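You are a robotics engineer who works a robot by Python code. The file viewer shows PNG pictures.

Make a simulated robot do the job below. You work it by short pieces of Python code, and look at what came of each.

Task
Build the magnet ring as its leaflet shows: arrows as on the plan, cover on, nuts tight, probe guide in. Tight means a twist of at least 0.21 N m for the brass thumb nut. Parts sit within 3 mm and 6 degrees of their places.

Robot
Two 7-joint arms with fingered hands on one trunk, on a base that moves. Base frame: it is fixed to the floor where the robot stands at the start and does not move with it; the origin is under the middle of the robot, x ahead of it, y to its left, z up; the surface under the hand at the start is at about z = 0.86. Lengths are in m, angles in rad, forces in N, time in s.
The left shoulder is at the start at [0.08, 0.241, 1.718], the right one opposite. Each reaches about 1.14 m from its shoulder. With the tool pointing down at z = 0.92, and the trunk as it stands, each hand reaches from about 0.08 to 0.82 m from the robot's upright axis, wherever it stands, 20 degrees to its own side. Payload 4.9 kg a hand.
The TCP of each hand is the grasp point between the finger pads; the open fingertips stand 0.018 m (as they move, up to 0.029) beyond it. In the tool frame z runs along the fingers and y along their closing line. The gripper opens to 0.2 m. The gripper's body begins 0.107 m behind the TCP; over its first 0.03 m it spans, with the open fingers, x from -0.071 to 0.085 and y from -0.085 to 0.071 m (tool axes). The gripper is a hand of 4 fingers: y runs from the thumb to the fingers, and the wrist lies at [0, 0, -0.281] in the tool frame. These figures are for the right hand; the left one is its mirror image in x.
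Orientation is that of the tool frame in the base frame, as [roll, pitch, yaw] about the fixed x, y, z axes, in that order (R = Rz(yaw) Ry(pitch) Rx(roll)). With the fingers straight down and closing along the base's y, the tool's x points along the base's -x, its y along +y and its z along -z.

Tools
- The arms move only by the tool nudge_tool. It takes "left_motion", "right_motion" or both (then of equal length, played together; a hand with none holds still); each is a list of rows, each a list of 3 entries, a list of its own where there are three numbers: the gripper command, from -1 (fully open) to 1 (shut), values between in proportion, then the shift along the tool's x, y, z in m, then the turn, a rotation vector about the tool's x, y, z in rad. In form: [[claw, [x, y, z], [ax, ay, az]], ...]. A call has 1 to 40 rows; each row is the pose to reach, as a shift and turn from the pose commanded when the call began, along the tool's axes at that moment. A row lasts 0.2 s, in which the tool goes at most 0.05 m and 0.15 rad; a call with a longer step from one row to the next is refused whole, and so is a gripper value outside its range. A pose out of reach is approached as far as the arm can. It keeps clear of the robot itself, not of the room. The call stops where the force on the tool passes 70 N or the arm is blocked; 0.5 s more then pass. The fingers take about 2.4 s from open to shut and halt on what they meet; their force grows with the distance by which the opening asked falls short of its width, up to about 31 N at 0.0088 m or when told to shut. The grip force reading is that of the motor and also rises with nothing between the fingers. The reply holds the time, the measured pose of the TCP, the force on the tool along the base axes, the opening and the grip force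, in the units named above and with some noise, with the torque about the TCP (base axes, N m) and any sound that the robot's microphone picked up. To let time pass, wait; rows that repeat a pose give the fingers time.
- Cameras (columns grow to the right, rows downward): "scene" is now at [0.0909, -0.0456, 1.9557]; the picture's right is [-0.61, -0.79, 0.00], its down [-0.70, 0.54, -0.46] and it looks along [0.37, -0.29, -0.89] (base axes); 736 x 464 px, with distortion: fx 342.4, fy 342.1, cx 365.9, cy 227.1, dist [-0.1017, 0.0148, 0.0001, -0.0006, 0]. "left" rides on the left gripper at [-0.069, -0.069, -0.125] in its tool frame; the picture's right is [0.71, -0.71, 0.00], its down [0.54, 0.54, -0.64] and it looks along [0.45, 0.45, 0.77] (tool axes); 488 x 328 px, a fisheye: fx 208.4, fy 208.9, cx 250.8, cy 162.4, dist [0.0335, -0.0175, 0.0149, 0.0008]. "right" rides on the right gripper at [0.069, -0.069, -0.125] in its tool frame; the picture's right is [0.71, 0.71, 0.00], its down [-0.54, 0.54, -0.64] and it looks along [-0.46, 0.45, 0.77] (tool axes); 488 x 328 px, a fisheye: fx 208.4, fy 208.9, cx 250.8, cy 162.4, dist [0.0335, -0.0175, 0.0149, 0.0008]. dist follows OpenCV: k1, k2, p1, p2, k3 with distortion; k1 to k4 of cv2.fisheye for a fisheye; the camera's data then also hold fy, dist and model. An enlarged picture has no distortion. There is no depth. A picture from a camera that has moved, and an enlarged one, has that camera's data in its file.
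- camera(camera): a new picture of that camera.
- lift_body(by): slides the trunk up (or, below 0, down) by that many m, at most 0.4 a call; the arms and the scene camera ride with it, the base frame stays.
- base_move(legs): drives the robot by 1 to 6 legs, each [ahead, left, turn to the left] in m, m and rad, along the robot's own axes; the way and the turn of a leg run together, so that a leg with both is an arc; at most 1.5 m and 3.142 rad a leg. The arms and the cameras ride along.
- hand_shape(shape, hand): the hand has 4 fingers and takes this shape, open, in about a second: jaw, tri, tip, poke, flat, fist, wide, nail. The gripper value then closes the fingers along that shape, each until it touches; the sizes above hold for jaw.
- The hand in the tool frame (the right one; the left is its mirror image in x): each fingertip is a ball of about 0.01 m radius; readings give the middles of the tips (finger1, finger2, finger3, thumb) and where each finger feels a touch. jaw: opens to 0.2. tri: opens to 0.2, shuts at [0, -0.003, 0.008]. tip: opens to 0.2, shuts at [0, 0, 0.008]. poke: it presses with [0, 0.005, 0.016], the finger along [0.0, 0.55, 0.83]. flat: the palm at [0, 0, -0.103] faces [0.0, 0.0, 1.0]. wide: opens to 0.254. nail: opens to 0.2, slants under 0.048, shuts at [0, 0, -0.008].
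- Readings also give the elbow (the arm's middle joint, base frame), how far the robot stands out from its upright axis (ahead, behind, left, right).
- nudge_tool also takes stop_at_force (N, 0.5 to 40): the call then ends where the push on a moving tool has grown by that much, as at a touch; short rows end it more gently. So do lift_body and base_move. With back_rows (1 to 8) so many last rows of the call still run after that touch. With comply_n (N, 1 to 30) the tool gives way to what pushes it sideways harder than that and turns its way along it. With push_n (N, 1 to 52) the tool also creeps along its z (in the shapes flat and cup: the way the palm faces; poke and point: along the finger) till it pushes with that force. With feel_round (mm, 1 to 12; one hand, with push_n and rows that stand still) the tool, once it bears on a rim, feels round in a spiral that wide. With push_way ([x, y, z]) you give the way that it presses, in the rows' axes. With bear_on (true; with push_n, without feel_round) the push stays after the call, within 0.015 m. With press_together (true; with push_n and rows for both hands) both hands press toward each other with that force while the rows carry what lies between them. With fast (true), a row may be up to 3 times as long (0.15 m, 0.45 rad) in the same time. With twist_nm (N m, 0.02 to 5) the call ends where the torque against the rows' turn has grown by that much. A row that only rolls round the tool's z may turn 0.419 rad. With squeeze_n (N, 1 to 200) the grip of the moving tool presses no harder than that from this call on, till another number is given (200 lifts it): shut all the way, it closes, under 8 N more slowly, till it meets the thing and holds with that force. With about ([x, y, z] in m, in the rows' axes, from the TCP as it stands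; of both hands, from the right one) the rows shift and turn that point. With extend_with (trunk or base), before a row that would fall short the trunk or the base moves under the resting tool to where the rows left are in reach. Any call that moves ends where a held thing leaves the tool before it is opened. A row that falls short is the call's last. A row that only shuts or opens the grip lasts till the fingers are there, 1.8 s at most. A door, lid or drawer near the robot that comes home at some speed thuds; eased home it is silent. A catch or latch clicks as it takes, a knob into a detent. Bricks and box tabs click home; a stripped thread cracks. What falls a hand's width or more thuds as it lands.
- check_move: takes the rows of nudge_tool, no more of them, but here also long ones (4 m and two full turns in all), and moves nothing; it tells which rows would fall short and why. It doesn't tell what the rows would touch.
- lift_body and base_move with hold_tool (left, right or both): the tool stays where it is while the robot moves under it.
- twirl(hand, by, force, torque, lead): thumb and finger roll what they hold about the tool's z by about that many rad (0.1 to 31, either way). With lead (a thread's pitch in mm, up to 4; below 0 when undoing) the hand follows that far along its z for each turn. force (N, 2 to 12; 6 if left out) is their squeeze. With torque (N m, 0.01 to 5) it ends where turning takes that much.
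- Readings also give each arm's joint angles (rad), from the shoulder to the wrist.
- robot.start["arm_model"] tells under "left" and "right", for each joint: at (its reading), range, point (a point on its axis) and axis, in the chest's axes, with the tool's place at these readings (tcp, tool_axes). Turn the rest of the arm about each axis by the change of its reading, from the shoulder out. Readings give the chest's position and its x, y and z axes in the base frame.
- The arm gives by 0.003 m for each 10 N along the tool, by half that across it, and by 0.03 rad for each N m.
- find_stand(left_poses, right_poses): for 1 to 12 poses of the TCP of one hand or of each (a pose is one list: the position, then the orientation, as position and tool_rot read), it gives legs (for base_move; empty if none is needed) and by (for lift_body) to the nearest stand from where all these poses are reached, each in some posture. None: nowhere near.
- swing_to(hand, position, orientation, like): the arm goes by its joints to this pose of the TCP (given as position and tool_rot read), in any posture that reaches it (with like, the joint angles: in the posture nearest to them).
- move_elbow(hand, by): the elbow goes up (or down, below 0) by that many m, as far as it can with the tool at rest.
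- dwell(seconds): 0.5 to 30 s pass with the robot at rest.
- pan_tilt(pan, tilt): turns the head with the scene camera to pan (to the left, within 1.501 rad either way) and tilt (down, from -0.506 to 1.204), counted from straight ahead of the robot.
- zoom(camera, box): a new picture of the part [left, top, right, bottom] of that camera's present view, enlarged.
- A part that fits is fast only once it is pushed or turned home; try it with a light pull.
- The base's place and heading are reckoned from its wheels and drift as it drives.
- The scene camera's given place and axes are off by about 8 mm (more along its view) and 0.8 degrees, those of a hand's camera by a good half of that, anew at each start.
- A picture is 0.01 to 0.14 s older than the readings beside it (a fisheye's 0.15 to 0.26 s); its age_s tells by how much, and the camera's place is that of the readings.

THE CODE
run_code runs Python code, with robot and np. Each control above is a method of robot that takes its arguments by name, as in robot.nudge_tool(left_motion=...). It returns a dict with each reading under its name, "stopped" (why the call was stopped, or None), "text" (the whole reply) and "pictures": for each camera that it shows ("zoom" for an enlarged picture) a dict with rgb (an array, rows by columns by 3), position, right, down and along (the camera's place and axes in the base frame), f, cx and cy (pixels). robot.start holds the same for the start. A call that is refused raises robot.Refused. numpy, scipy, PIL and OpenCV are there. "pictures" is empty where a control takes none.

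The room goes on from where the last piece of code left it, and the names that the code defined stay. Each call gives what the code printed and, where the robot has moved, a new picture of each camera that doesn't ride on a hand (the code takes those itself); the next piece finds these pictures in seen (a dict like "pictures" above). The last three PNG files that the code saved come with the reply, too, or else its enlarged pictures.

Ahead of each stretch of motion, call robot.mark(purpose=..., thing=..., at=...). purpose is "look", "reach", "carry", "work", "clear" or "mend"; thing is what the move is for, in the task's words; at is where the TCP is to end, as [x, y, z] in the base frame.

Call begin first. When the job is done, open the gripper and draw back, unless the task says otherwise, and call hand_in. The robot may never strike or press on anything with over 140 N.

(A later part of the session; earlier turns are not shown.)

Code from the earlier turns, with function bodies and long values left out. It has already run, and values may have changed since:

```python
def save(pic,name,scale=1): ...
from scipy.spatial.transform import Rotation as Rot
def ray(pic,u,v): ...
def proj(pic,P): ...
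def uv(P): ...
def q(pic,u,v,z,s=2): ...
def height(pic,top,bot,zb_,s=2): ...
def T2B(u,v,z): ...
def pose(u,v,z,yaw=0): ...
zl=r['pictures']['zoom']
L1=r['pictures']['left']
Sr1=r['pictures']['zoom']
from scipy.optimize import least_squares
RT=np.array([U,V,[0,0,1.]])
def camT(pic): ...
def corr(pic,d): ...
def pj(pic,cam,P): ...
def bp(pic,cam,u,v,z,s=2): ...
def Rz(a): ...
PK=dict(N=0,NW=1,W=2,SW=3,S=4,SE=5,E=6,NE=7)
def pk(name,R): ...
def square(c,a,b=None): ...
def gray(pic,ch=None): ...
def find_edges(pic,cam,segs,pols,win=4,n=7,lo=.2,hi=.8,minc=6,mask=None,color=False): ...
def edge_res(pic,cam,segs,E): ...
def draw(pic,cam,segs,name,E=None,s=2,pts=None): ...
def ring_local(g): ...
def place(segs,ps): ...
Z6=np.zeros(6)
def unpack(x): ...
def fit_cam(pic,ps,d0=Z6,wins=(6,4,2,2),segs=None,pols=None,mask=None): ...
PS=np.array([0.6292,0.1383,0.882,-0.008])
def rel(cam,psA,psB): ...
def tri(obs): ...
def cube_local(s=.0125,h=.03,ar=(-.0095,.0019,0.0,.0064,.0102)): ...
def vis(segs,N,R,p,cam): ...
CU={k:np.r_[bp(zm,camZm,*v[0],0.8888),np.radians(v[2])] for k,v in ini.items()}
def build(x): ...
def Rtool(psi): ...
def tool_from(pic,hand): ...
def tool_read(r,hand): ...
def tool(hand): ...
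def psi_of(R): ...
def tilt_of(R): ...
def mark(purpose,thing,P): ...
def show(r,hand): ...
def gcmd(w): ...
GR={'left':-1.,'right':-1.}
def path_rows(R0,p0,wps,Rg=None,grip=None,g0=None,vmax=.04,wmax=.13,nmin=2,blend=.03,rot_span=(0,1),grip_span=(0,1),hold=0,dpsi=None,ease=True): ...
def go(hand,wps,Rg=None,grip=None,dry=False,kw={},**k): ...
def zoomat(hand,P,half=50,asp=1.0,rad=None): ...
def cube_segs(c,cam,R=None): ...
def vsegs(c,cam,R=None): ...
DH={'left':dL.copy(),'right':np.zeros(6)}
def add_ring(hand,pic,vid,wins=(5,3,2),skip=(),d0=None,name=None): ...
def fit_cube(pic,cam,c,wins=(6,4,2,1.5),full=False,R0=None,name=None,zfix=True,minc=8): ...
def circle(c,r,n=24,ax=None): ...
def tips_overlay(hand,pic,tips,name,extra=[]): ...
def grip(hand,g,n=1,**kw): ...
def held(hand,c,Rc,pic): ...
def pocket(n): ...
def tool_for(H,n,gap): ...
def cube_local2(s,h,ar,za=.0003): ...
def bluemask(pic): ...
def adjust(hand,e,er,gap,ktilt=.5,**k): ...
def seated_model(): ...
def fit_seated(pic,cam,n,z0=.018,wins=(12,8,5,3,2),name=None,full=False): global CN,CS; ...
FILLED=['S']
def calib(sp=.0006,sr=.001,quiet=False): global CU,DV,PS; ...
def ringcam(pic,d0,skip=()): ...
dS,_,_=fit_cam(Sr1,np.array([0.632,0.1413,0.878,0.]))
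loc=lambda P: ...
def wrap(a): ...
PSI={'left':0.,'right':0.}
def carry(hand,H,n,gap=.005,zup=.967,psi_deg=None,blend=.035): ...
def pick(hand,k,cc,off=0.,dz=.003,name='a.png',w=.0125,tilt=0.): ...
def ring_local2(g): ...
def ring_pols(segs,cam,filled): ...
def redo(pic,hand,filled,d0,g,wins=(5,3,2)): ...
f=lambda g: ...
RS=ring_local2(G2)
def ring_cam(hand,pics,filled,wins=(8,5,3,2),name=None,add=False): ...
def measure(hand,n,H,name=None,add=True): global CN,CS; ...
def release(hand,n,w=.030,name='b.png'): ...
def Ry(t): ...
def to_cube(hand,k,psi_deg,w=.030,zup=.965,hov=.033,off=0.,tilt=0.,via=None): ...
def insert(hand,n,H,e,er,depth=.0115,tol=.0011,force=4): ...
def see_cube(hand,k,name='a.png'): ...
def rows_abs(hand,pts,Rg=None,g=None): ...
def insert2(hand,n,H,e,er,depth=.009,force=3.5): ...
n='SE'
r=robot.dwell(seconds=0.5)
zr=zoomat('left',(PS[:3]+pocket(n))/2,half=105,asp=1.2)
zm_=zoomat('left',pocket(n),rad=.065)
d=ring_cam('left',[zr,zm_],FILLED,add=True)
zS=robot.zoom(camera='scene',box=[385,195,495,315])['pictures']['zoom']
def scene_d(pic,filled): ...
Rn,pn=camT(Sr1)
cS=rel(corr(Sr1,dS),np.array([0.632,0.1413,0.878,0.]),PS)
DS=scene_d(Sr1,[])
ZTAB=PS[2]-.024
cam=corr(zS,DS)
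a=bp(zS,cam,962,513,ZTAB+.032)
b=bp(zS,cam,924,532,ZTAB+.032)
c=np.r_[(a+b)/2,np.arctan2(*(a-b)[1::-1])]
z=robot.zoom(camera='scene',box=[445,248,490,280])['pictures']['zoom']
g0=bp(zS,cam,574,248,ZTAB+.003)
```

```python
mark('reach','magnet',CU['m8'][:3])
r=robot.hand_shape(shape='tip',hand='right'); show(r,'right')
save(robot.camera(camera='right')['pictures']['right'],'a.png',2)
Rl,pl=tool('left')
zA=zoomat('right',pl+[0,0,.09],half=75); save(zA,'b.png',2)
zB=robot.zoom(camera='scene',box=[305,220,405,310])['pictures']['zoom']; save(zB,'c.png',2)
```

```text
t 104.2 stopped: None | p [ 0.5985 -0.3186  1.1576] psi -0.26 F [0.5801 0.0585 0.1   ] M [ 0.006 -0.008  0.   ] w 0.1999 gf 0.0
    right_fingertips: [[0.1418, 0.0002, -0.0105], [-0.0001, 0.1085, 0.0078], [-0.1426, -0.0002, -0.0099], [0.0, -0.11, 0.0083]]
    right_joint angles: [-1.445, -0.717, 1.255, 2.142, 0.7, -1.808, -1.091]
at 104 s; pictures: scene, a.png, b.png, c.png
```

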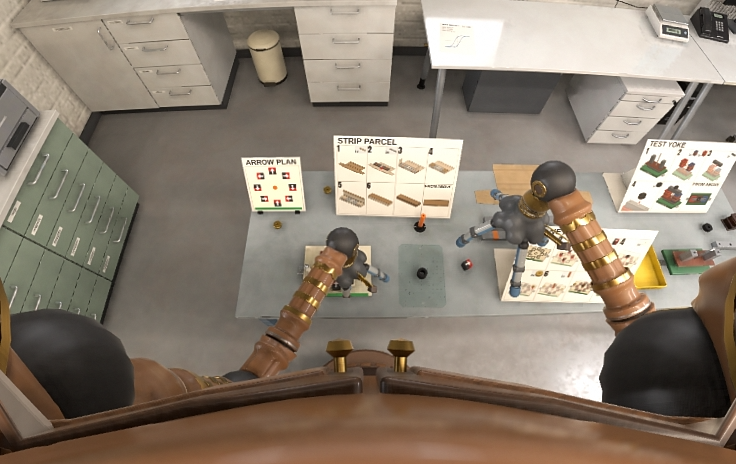

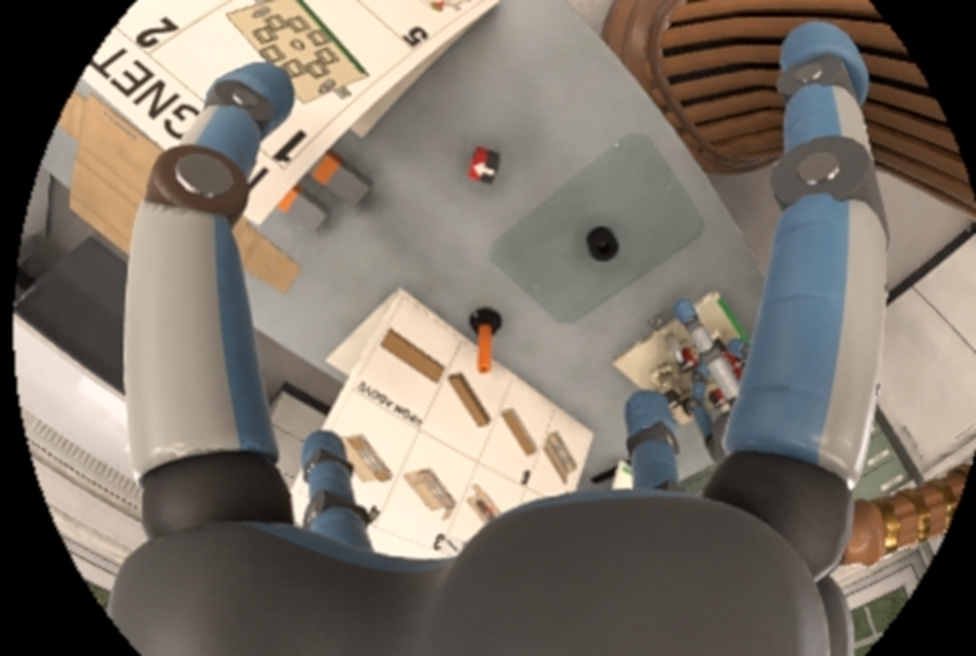

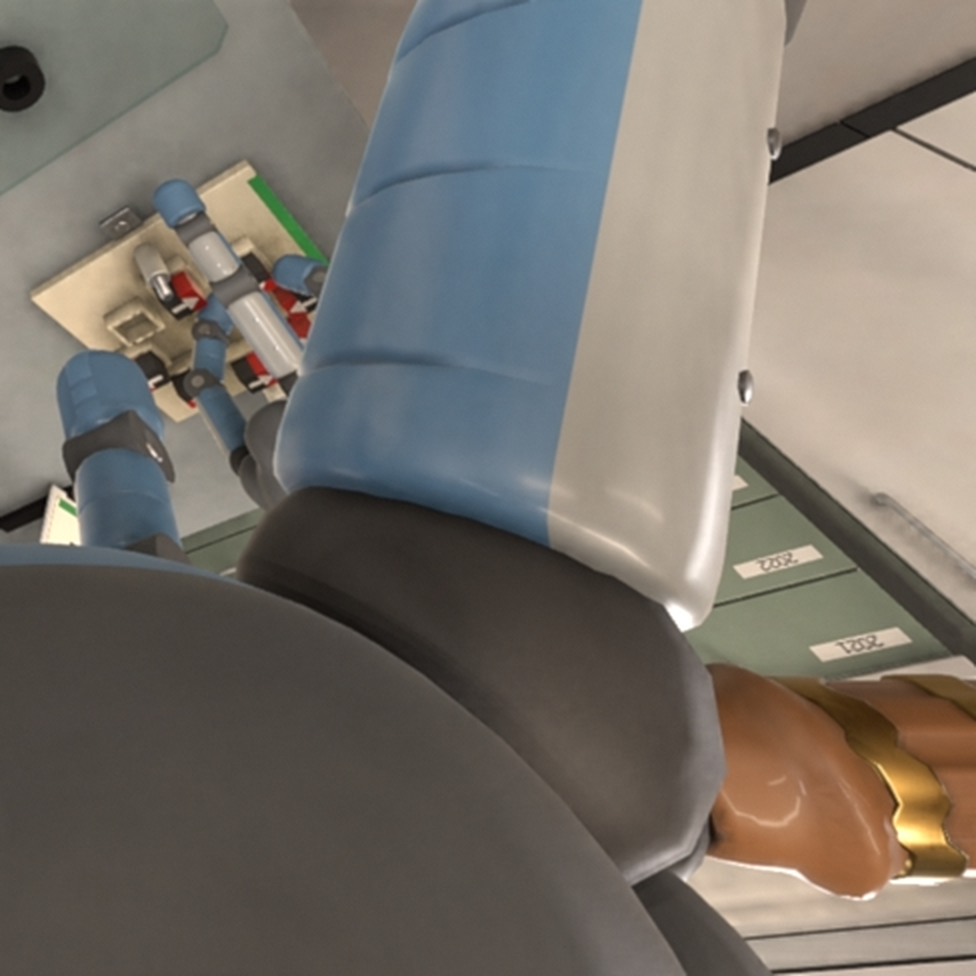

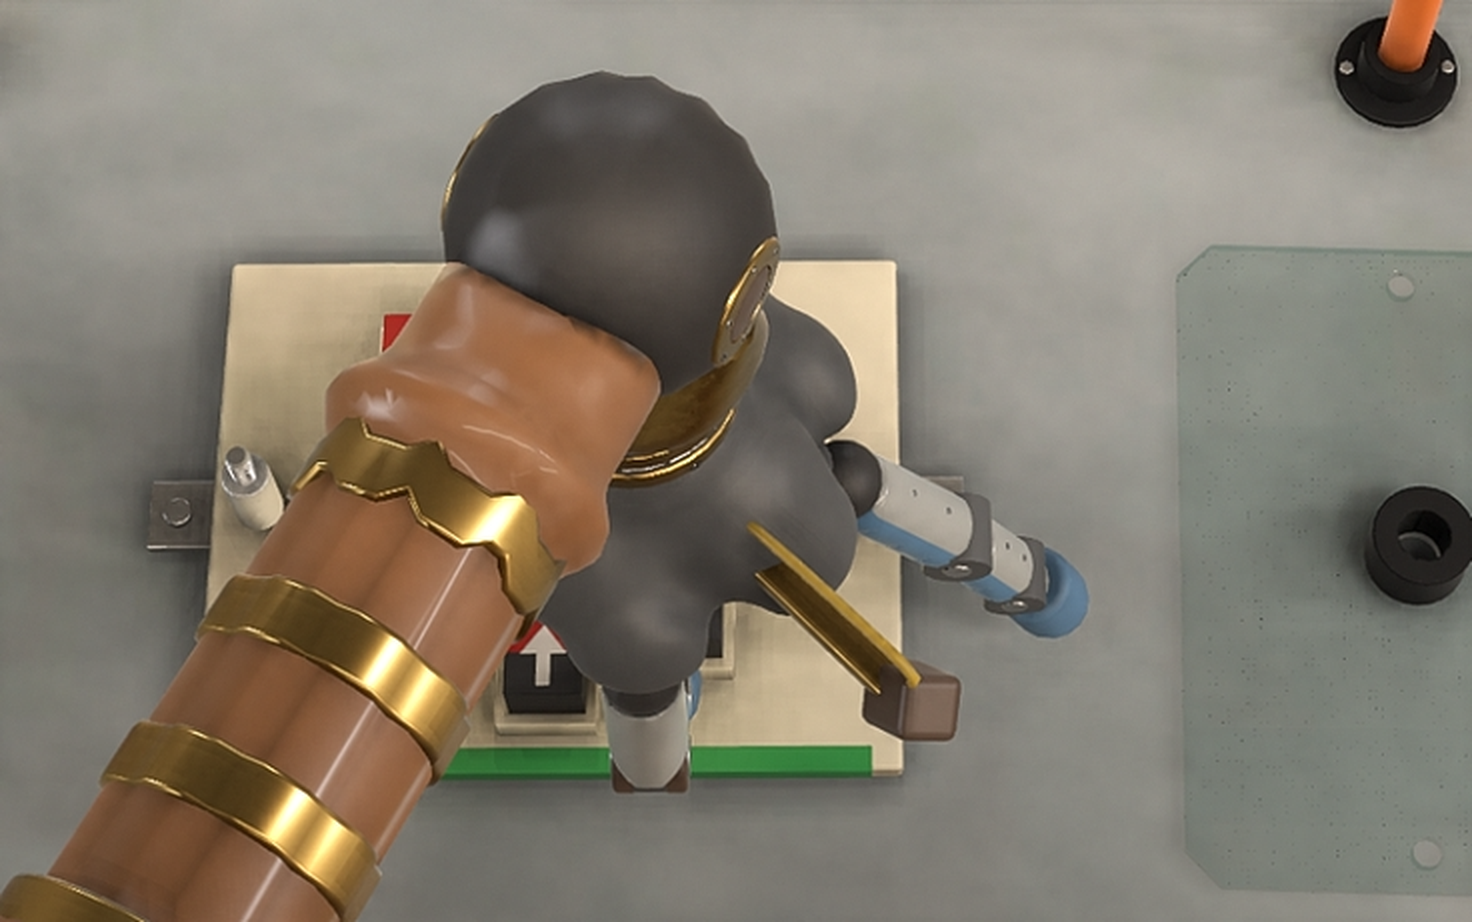

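```python
def on_plane_tool(pic,hand,d,u,v,axis,val,s=2,toolpose=None):
    Rt,pt=tool_from(pic,hand) if toolpose is None else toolpose
    if pic.get('model')=='fisheye':
        o,dd=ray(pic,u/s,v/s); Rn,pn=camT(pic); R,p=corr(pic,d); dd=R@Rn.T@RT@dd
    else:
        cam=corr(pic,d); p=cam[1]; dd=bp(pic,cam,u,v,0,s)-p
    o=Rt.T@(p-pt); dd=Rt.T@dd; return o+dd*(val-o[axis])/dd[axis]
pL=robot.camera(camera='left')['pictures']['left']
for nm,u_,v_,ax,val in [('thumb PIP',655,238,0,-.012),('thumb DIP',552,255,0,-.012),('side PIP .116',198,180,1,-.012),('side DIP .116',232,98,1,-.012),('side PIP .145',153,172,1,-.012),('side DIP .145',155,70,1,-.012)]:
    print(nm,on_plane_tool(pL,'left',DH['left'],u_,v_,ax,val))
for nm,u_,v_,ax,val in [('base',850,478,1,0),('PIP',962,568,1,-.012),('DIP',1020,603,1,-.012),('tip',1055,597,1,0),('cam',925,712,2,-.14),('body',857,545,2,-.135),('body2',650,693,2,-.135),('wristL',443,205,2,-.281),('wristR',776,235,2,-.281),('thumb knuckle',650,790,2,-.04)]:
    print(nm,on_plane_tool(zB,'left',DS,u_,v_,ax,val,toolpose=(Rl,pl)))
zP=robot.zoom(camera='scene',box=[232,128,362,238])['pictures']['zoom']; save(zP,'a.png',2)
zQ=zoomat('left',[.95,.2,.88],half=45); save(zQ,'b.png',2)
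```

```text
thumb PIP [-0.012  -0.0618 -0.0475]
thumb DIP [-0.012  -0.0341 -0.0227]
side PIP .116 [-0.0932 -0.012  -0.0596]
side DIP .116 [-0.1087 -0.012  -0.0251]
side PIP .145 [-0.1005 -0.012  -0.0656]
side DIP .145 [-0.1272 -0.012  -0.037 ]
base [-0.0596  0.     -0.1085]
PIP [-0.0933 -0.012  -0.0625]
DIP [-0.1123 -0.012  -0.0286]
tip [-0.1252  0.      0.0022]
cam [-0.0795 -0.0791 -0.14  ]
body [-0.0613 -0.0296 -0.135 ]
body2 [-0.0042 -0.0719 -0.135 ]
wristL [ 0.0414  0.0088 -0.281 ]
wristR [-0.0411  0.0003 -0.281 ]
thumb knuckle [ 0.0005 -0.0733 -0.04  ]
at 104 s; pictures: a.png, b.png
```

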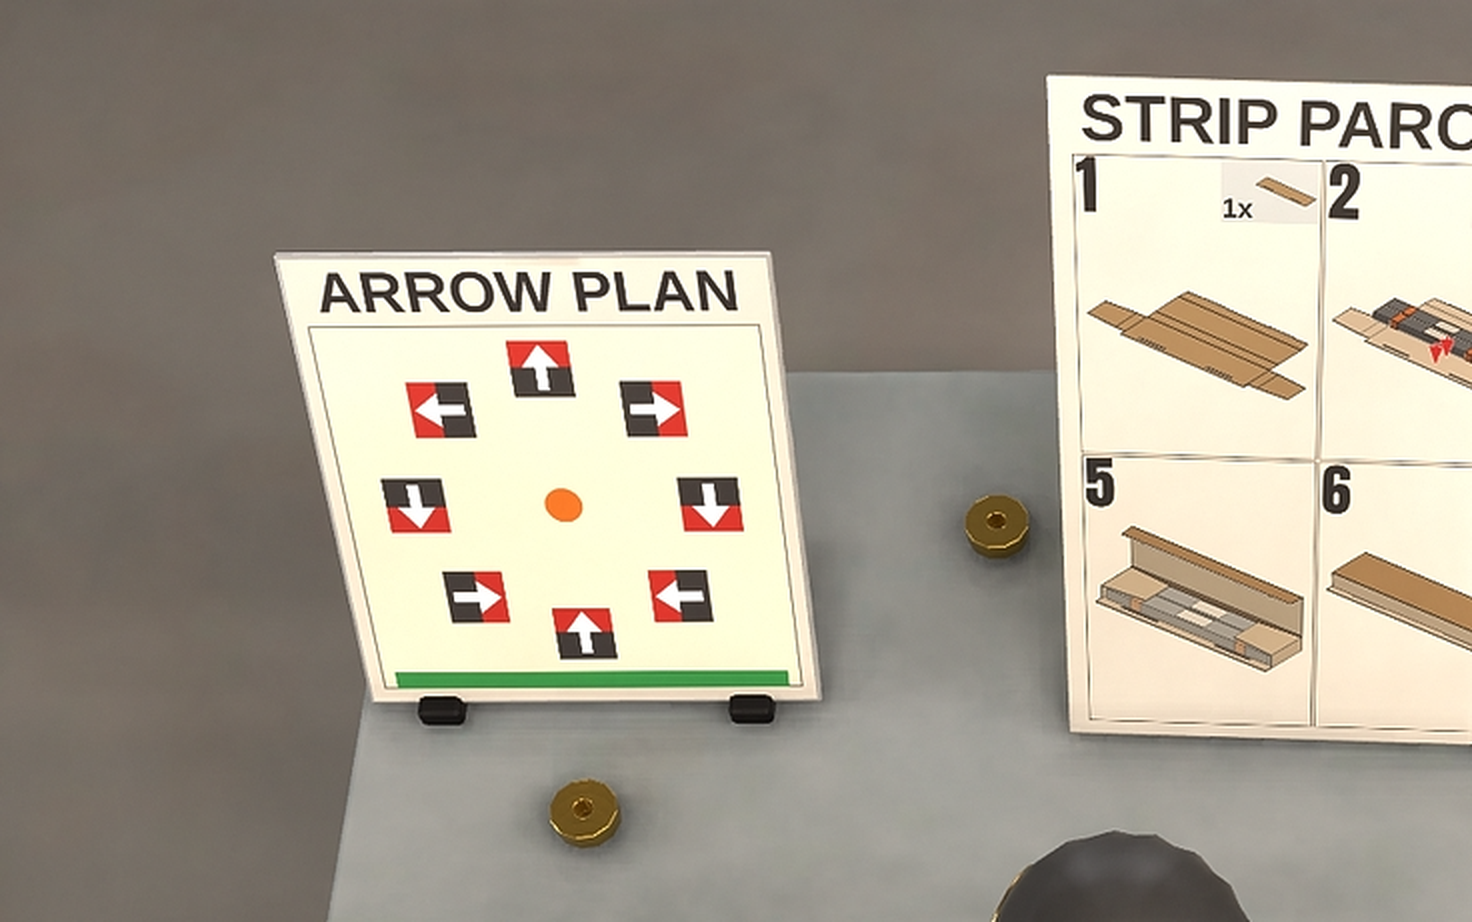

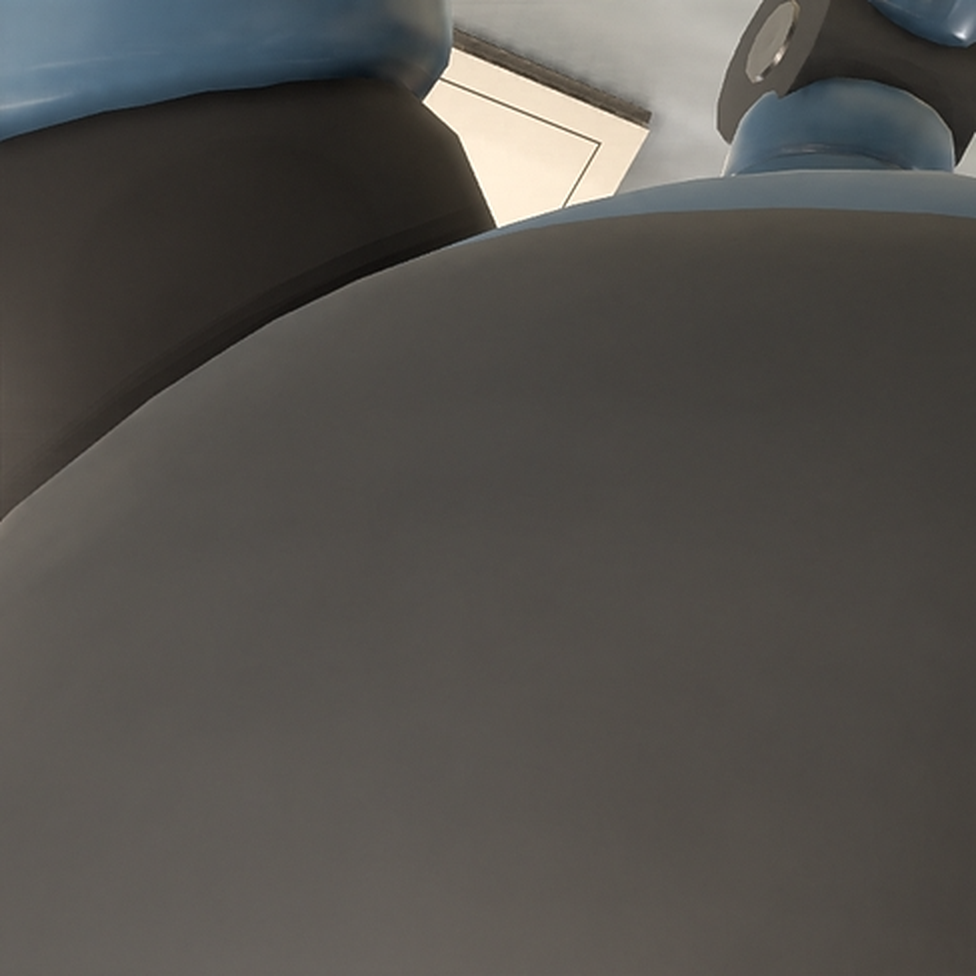

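```python
from scipy.spatial import cKDTree
cP=corr(zP,DS)
def board(bl,br,tl,tr,zb):
    BL=bp(zP,cP,*bl,zb); return BL
sBL=bp(zP,cP,1071,732,ZTAB+.003); sBR=bp(zS,corr(zS,DS),803,180,ZTAB+.003); print('strip',sBL,sBR,np.linalg.norm(sBL-sBR))
for z_ in (1.11,1.116,1.122): P=bp(zP,cP,1047,75,z_); print(z_,P,np.linalg.norm(P-sBL))
pBL=bp(zP,cP,373,701,ZTAB+.006); pBR=bp(zP,cP,822,698,ZTAB+.006); print('plan',pBL,pBR,np.linalg.norm(pBL-pBR))
for z_ in (1.03,1.04,1.05): A_=bp(zP,cP,274,255,z_);B_=bp(zP,cP,771,252,z_); print(z_,A_,B_,np.linalg.norm(A_-B_))
NA=bp(zP,cP,582,808,ZTAB+.012); NB=bp(zP,cP,996,520,ZTAB+.012); print('nuts',NA,NB,'back edge',bp(zP,cP,900,371,ZTAB),'left edge',bp(zP,cP,345,820,ZTAB))
print('plan feet',bp(zP,cP,752,720,ZTAB),bp(zP,cP,440,722,ZTAB))
print('L1 foot back',on_plane_tool(L1,'left',DH['left'],298,88,2,ZTAB,toolpose=(np.eye(3),np.zeros(3))))
pR=robot.camera(camera='right')['pictures']['right']
print('R strip back foot',on_plane_tool(pR,'right',Z6,326,360,2,ZTAB,toolpose=(np.eye(3),np.zeros(3))),on_plane_tool(pR,'right',Z6,401,288,2,ZTAB,toolpose=(np.eye(3),np.zeros(3))))
zR1=zoomat('right',CU['m8'][:3],half=22); c_,_=fit_cube(zR1,corr(zR1,Z6),CU['m8'],wins=(30,20,10,5,3),name='a.png')
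zR2=zoomat('right',[.67,.07,.88],half=35); draw(zR2,corr(zR2,Z6),place(RS,PS),'b.png')
```

```text
strip [0.8417 0.1525 0.8618] [ 0.8242 -0.2676  0.8618] 0.4204750817677812
1.11 [1.0041 0.1479 1.11  ] 0.2967049972084969
1.116 [0.9988 0.1472 1.116 ] 0.2988934522804385
1.122 [0.9934 0.1465 1.122 ] 0.3012832003810077
plan [0.8586 0.4692 0.8648] [0.8585 0.2657 0.8648] 0.20344145541322195
1.03 [0.9804 0.4786 1.03  ] [0.9803 0.2699 1.03  ] 0.20872593985258872
1.04 [0.9725 0.474  1.04  ] [0.9724 0.2675 1.04  ] 0.20651065149761744
1.05 [0.9645 0.4694 1.05  ] [0.9644 0.2651 1.05  ] 0.20429536314264607
nuts [0.8001 0.3667 0.8708] [0.9498 0.1902 0.8708] back edge [1.0437 0.242  0.8588] left edge [0.8011 0.4752 0.8588]
plan feet [0.8507 0.2979 0.8588] [0.8508 0.4394 0.8588]
L1 foot back [0.9437 0.2953 0.8588]
R strip back foot [ 1.0164 -0.2766  0.8588] [ 0.826  -0.2686  0.8588]
cube n 101 inl 80 med 0.09 p [ 0.6345 -0.3049  0.8908] yaw -65.56 up [-0.  0.  1.]
at 104 s; pictures: a.png, b.png
```

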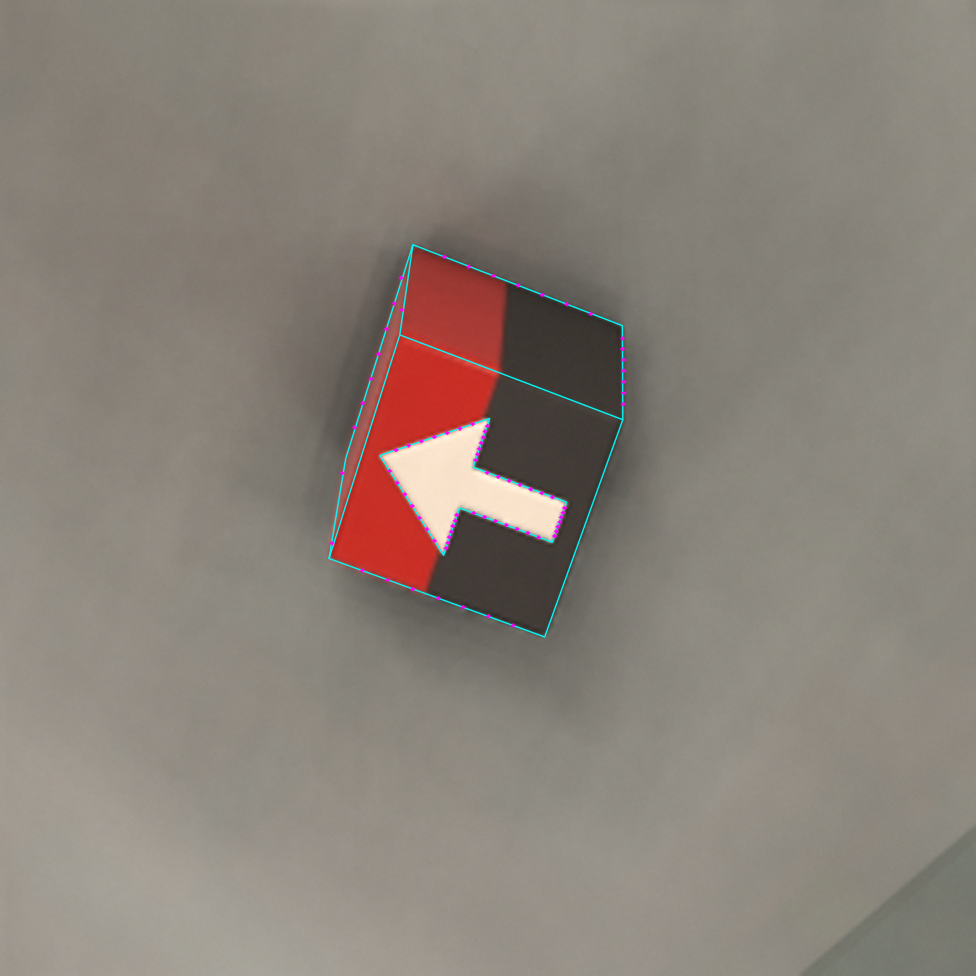

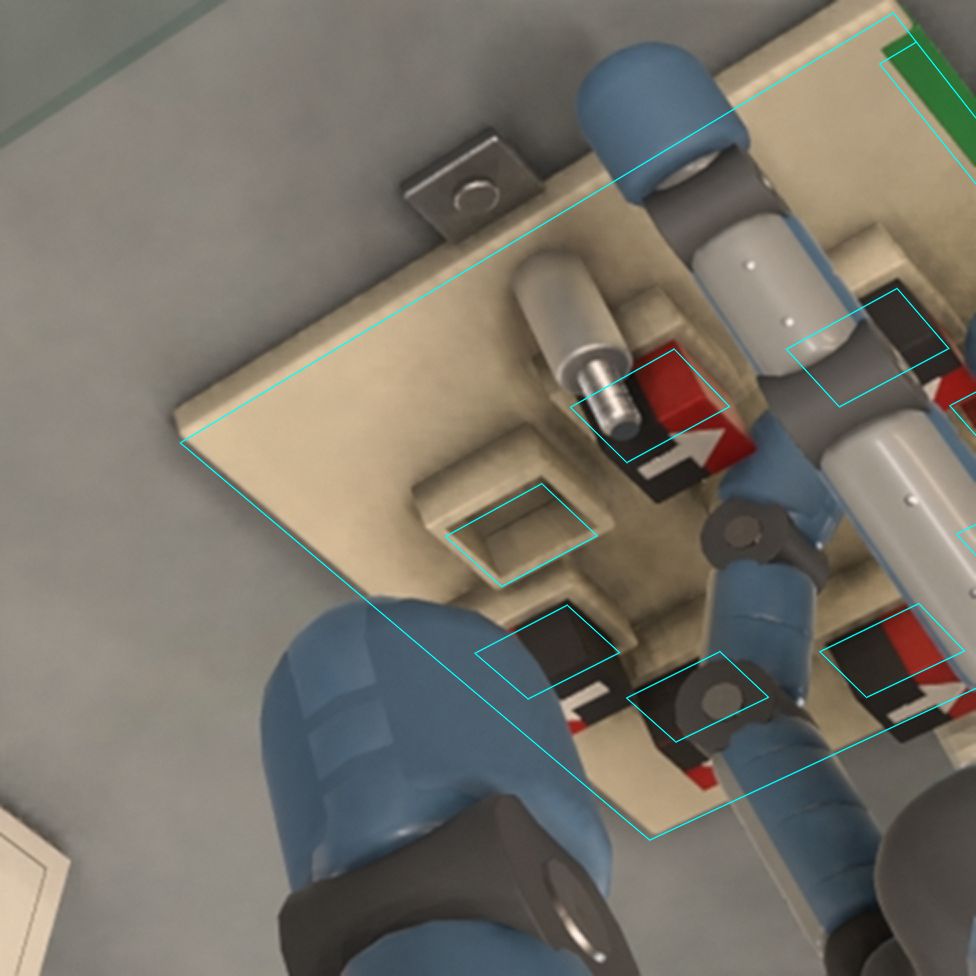

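```python
def quad(A,B,C,D,h=.004):
    A,B,C,D=map(np.array,(A,B,C,D)); n=int(np.linalg.norm(B-A)/h)+2; m=int(np.linalg.norm(D-A)/h)+2
    s,t=np.meshgrid(np.linspace(0,1,n),np.linspace(0,1,m)); s=s.ravel()[:,None];t=t.ravel()[:,None]
    return (1-t)*((1-s)*A+s*B)+t*((1-s)*D+s*C)
def cyl(c,r,z0,z1,h=.003):
    t=np.linspace(0,2*np.pi,int(2*np.pi*r/h)+6); P=[np.c_[c[0]+r*np.cos(t),c[1]+r*np.sin(t),0*t+z] for z in np.arange(z0,z1+1e-6,h)]
    P+=[np.c_[c[0]+q*np.cos(t),c[1]+q*np.sin(t),0*t+z1] for q in np.arange(0,r+1e-6,h)]; return np.vstack(P)
def box(c,a,b,z0,z1):
    C=[np.array([c[0]+sx*a,c[1]+sy*b]) for sx,sy in [(1,1),(-1,1),(-1,-1),(1,-1)]]
    return np.vstack([quad(*[np.r_[p,z1] for p in C])]+[quad(np.r_[C[i],z0],np.r_[C[i-1],z0],np.r_[C[i-1],z1],np.r_[C[i],z1]) for i in range(4)])
OB={}
OB['strip']=np.vstack([quad((.8417,.1525,.86),(.8242,-.2676,.86),(.979,-.273,1.118),(.9965,.147,1.118)),quad((1.034,.1455,.86),(1.0164,-.2766,.86),(.979,-.273,1.118),(.9965,.147,1.118))])
OB['plan']=np.vstack([quad((.8586,.4692,.864),(.8585,.2657,.864),(.9644,.2651,1.05),(.9645,.4694,1.05)),box((.897,.297),.047,.011,.859,.875),box((.897,.44),.047,.011,.859,.875)])
OB['leaflet']=np.vstack([quad((.511,-.4055,.86),(.4915,-.825,.86),(.644,-.835,1.118),(.665,-.4125,1.118)),quad((.7033,-.4146,.86),(.684,-.835,.86),(.644,-.835,1.118),(.665,-.4125,1.118))])
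OB['strips']=box((.78,-.5),.045,.127,.859,.88)
OB['guide']=np.vstack([cyl((.788,-.1526),.008,.86,.952),cyl((.788,-.1526),.02,.86,.875)])
OB['ring']=np.vstack([box(PS,.09,.115,.859,.869)]+[box(pocket(n),.0125,.0125,.87,.901) for n in PK if n!='NE']+[cyl(PS[:2]+[0,s*.099],.008,.87,.902) for s in(1,-1)]+[cyl(PS[:2]+[0,s*.099],.004,.9,.919) for s in(1,-1)])
OB['hub']=cyl((.6086,-.1446),.0165,.86,.886)
TREES={}
def trees(): 
    for k in list(TREES): 
        if k not in OB: del TREES[k]
    for k,v in OB.items(): TREES[k]=cKDTree(v)
trees()
def finger(rad):
    "joint places (radial, z) of a finger whose tip is at this radius"
    K=np.array([[.022,.0618,-.0475,.0341,-.0227,.008],[.06,.078,-.052,.068,-.024,.008],[.116,.093,-.0596,.1087,-.0251,.006],[.145,.1005,-.0656,.1272,-.037,-.012]])
    k=[np.interp(rad,K[:,0],K[:,j]) for j in range(1,6)]
    J=np.array([[.0596,-.1085],[k[0],k[1]],[k[2],k[3]],[rad,k[4]]]); P=[]
    for i in range(3): P+=[J[i]+(J[i+1]-J[i])*t for t in np.linspace(0,1,5,endpoint=False)]
    return np.array(P+[J[3]])
def hand_spheres(hand,rp=.025,rs=.145,rs2=None):
    S=[];L=[]; m=1 if hand=='right' else -1
    for nm,(dx,dy),rad in [('f2',(0,1),rp),('th',(0,-1),rp),('s+',(1,0),rs),('s-',(-1,0),rs if rs2 is None else rs2)]:
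        F=finger(rad)
        for i,(r_,z_) in enumerate(F): S.append([dx*r_,dy*r_,z_,.0145 if i<len(F)-3 else .012]); L.append(nm)
    for z_ in (-.125,-.145):
        for t in np.arange(0,2*np.pi,np.pi/10): S.append([.052*np.cos(t),.052*np.sin(t),z_,.021]); L.append('body')
    for z_,r_ in((-.13,.025),(-.17,.045),(-.2,.04),(-.24,.04),(-.281,.046)): S.append([0,0,z_,r_]); L.append('wrist')
    for k,z_,r_ in((.074,-.134,.018),(.055,-.15,.012)): S.append([m*k,-k,z_,r_]); L.append('cam')
    return np.array(S),L
def clear(hand,R,p,skip=(),table=True,**k):
    S,L=hand_spheres(hand,**k); W=S[:,:3]@R.T+p; out={}
    for nm,t in TREES.items():
        if nm in skip: continue
        d=t.query(W)[0]-S[:,3]; i=d.argmin(); out[nm]=(d[i],L[i])
    if table:
        on=(W[:,0]>.46)&(W[:,0]<1.05)&(W[:,1]<.48); d=np.where(on,W[:,2]-S[:,3]-ZTAB,1); i=d.argmin(); out['table']=(d[i],L[i])
    return out
def clear_path(hand,Q,Rs,rad=None,**k):
    best={}
    for i,(p,R) in enumerate(zip(Q,Rs)):
        kk=dict(k); 
        if rad is not None: kk['rp']=rad(i)
        for nm,(d,l) in clear(hand,R,p,**kk).items():
            if nm not in best or d<best[nm][0]: best[nm]=(d,l,i)
    print(hand,{k_:(round(v[0]*1e3),v[1],v[2]) for k_,v in best.items() if v[0]<.06})
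c=CU['m8']; c[:2]=[.6348,-.3025]; psiR=c[3]-np.pi/2; Rg=Rtool(psiR); xy=c[:2]-.005*Rg[:2,0]
R0,p0=tool('right'); print(p0)
rowsR,QR,RsR=path_rows(R0,p0,[[.615,-.25,1.13],np.r_[xy,1.0],np.r_[xy,c[2]+.04]],Rg,gcmd(.036),GR['right'],dpsi=psiR-psi_of(R0),wmax=.148,rot_span=(0,.9),grip_span=(0,.4),blend=.06,hold=1)
print(len(rowsR)); clear_path('right',QR,RsR,rad=lambda i:max(.028,.11-i*.008))
print(clear('right',Rg,np.r_[xy,c[2]+.003],rs=.145)); 
print(robot.check_move(right_motion=rowsR)['text'])
R0,p0=tool('left')
rowsL,QL,RsL=path_rows(R0,p0,[np.r_[p0[:2],.99],[.785,.367,.99]],Rtool(np.radians(-90)),gcmd(.045),GR['left'],grip_span=(.3,.6),blend=.05,nmin=14)
print(len(rowsL)); clear_path('left',QL[2:],RsL[2:],rs=.125)
print(robot.check_move(left_motion=rowsL)['text'])
```

```text
[ 0.5976 -0.319   1.1582]
27
right {'leaflet': (-10, 's-', 12), 'table': (52, 'f2', 26)}
{'strip': (np.float64(0.06532567146132542), 's+'), 'plan': (np.float64(0.5092035913579052), 's+'), 'leaflet': (np.float64(0.03392899619529839), 'body'), 'strips': (np.float64(0.08546390041911804), 'f2'), 'guide': (np.float64(0.0698084704161961), 's+'), 'ring': (np.float64(0.25457575463871407), 'cam'), 'hub': (np.float64(0.0890713783196109), 'th'), 'table': (np.float64(0.015000022054518336), 'f2')}
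every row is in reach
right fingertips at the last pose, as now bent (base frame): [[0.463, -0.65, 0.941], [0.3, -0.726, 0.924], [0.185, -0.589, 0.941], [0.348, -0.512, 0.923]]
15
left {'ring': (8, 'f2', 0), 'table': (46, 'f2', 0)}
every row is in reach
left fingertips at the last pose, as now bent (base frame): [[0.777, -0.273, 0.987], [0.867, -0.188, 0.984], [0.92, -0.08, 0.985], [0.832, -0.162, 0.984]]
at 104 s; pictures: scene
```

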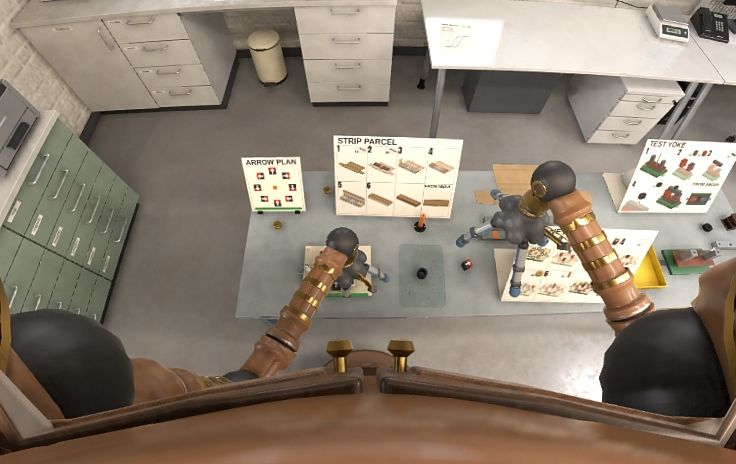

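```python
R0,p0=tool('right')
rowsR,QR,RsR=path_rows(R0,p0,[[.615,-.215,1.13],[.63,-.235,1.0],np.r_[xy,.975],np.r_[xy,c[2]+.04]],Rg,gcmd(.036),GR['right'],dpsi=psiR-psi_of(R0),wmax=.148,rot_span=(0,.8),grip_span=(0,.4),blend=.06,hold=1)
print(len(rowsR)); clear_path('right',QR,RsR,rad=lambda i:max(.028,.11-i*.008))
for i in range(0,len(QR),3): print(QR[i],np.degrees(psi_of(RsR[i])).round(),{k:round(v[0]*1e3) for k,v in clear('right',RsR[i],QR[i]).items() if v[0]<.08})
print(robot.check_move(right_motion=rowsR)['text'])
```

```text
30
right {'leaflet': (34, 'body', 27), 'guide': (54, 's+', 20), 'table': (52, 'f2', 29)}
[ 0.5976 -0.319   1.1582] -0.0 {}
[ 0.5989 -0.3112  1.156 ] -8.0 {}
[ 0.6028 -0.2877  1.1497] -31.0 {'leaflet': 79}
[ 0.6096 -0.2499  1.1362] -56.0 {'leaflet': 46}
[ 0.618  -0.2239  1.0991] -81.0 {'leaflet': 36}
[ 0.624  -0.2271  1.0522] -106.0 {'leaflet': 50}
[ 0.6287 -0.2437  1.0082] -132.0 {'leaflet': 73, 'guide': 79}
[ 0.6302 -0.2816  0.9817] -151.0 {'leaflet': 60, 'guide': 61}
[ 0.6302 -0.3017  0.9533] -156.0 {'leaflet': 37, 'guide': 74, 'table': 75}
[ 0.6302 -0.3044  0.9344] -156.0 {'leaflet': 34, 'guide': 76, 'table': 56}
every row is in reach
right fingertips at the last pose, as now bent (base frame): [[0.463, -0.65, 0.941], [0.3, -0.726, 0.924], [0.185, -0.589, 0.941], [0.348, -0.512, 0.923]]
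at 104 s; pictures: scene
```

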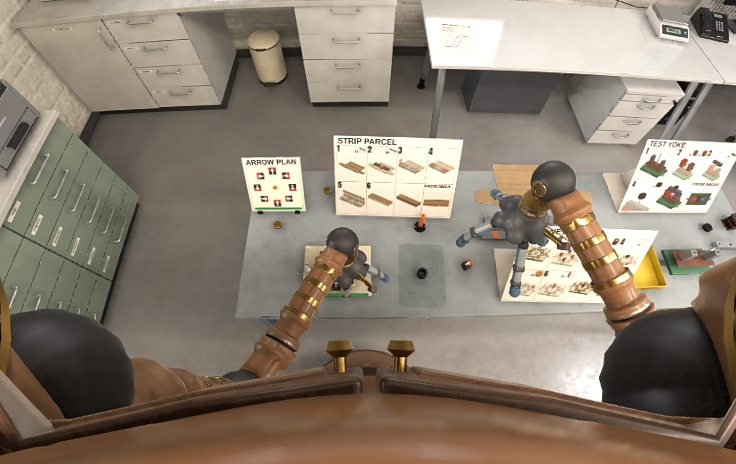

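```python
R0,p0=tool('left')
rowsL,QL,RsL=path_rows(R0,p0,[np.r_[p0[:2],.995],[.785,.367,.995]],Rtool(np.radians(-90)),gcmd(.045),GR['left'],grip_span=(.3,.6),blend=.05,nmin=17)
rowsL=rowsL+[rowsL[-1]]*(len(rowsR)-len(rowsL))
mark('reach','magnet',np.r_[xy,c[2]+.003])
r=robot.nudge_tool(left_motion=rowsL,right_motion=rowsR); GR['left']=gcmd(.045); GR['right']=gcmd(.036); PSI['right']=psiR; PSI['left']=-np.pi/2
show(r,'left'); show(r,'right'); print(r['right_elbow'],r['chest position'])
CU['m8']=c
cc=see_cube('right','m8')
z=robot.zoom(camera='scene',box=[490,220,665,310])['pictures']['zoom']; save(z,'b.png',2)
zRing7=robot.zoom(camera='scene',box=[292,238,384,302])['pictures']['zoom']; save(zRing7,'c.png',2)
```

```text
t 110.9 stopped: None | p [0.7868 0.368  0.9949] psi -90.10 F [0.5419 0.7786 0.    ] M [-0.03   -0.0099  0.01  ] w 0.0461 gf 0.0
    left_fingertips: [[-0.1455, 0.0, -0.0129], [-0.0002, 0.0319, 0.0077], [0.1458, 0.0002, -0.0128], [0.0004, -0.0328, 0.0079]]
    left_joint angles: [-0.152, 0.272, 0.389, 1.368, -0.103, -1.621, -0.227]
    left joints allow a turn about the tool's z of: [2.793, -4.014]
    right joints allow a turn about the tool's z of: [1.92, -4.887]
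t 110.9 stopped: None | p [ 0.6306 -0.3036  0.9308] psi -155.59 F [0.6615 0.6183 0.    ] M [ 0.006 -0.008  0.04 ] w 0.0364 gf 0.0
    right_fingertips: [[0.1459, -0.0001, -0.0133], [-0.0004, 0.0266, 0.0077], [-0.146, 0.0002, -0.0134], [0.0005, -0.028, 0.0083]]
    right_joint angles: [-1.038, -0.178, 1.112, 1.6, 0.162, -1.52, 1.066]
    left joints allow a turn about the tool's z of: [2.793, -4.014]
    right joints allow a turn about the tool's z of: [1.92, -4.887]
[0.0157, -0.3424, 1.2738] [0.1441, -0.0483, 1.7183]
cube n 41 inl 10 med 2.72 p [ 0.633  -0.3032  0.8908] yaw -83.99 up [-0. -0.  1.]
cube n 16 inl 7 med 1.0 p [ 0.6342 -0.3     0.8958] yaw -79.49 up [0. 0. 1.]
moved mm [  -0.5832    2.4606    4.9882 -240.9045]
at 111 s; pictures: scene, a.png, b.png, c.png
```

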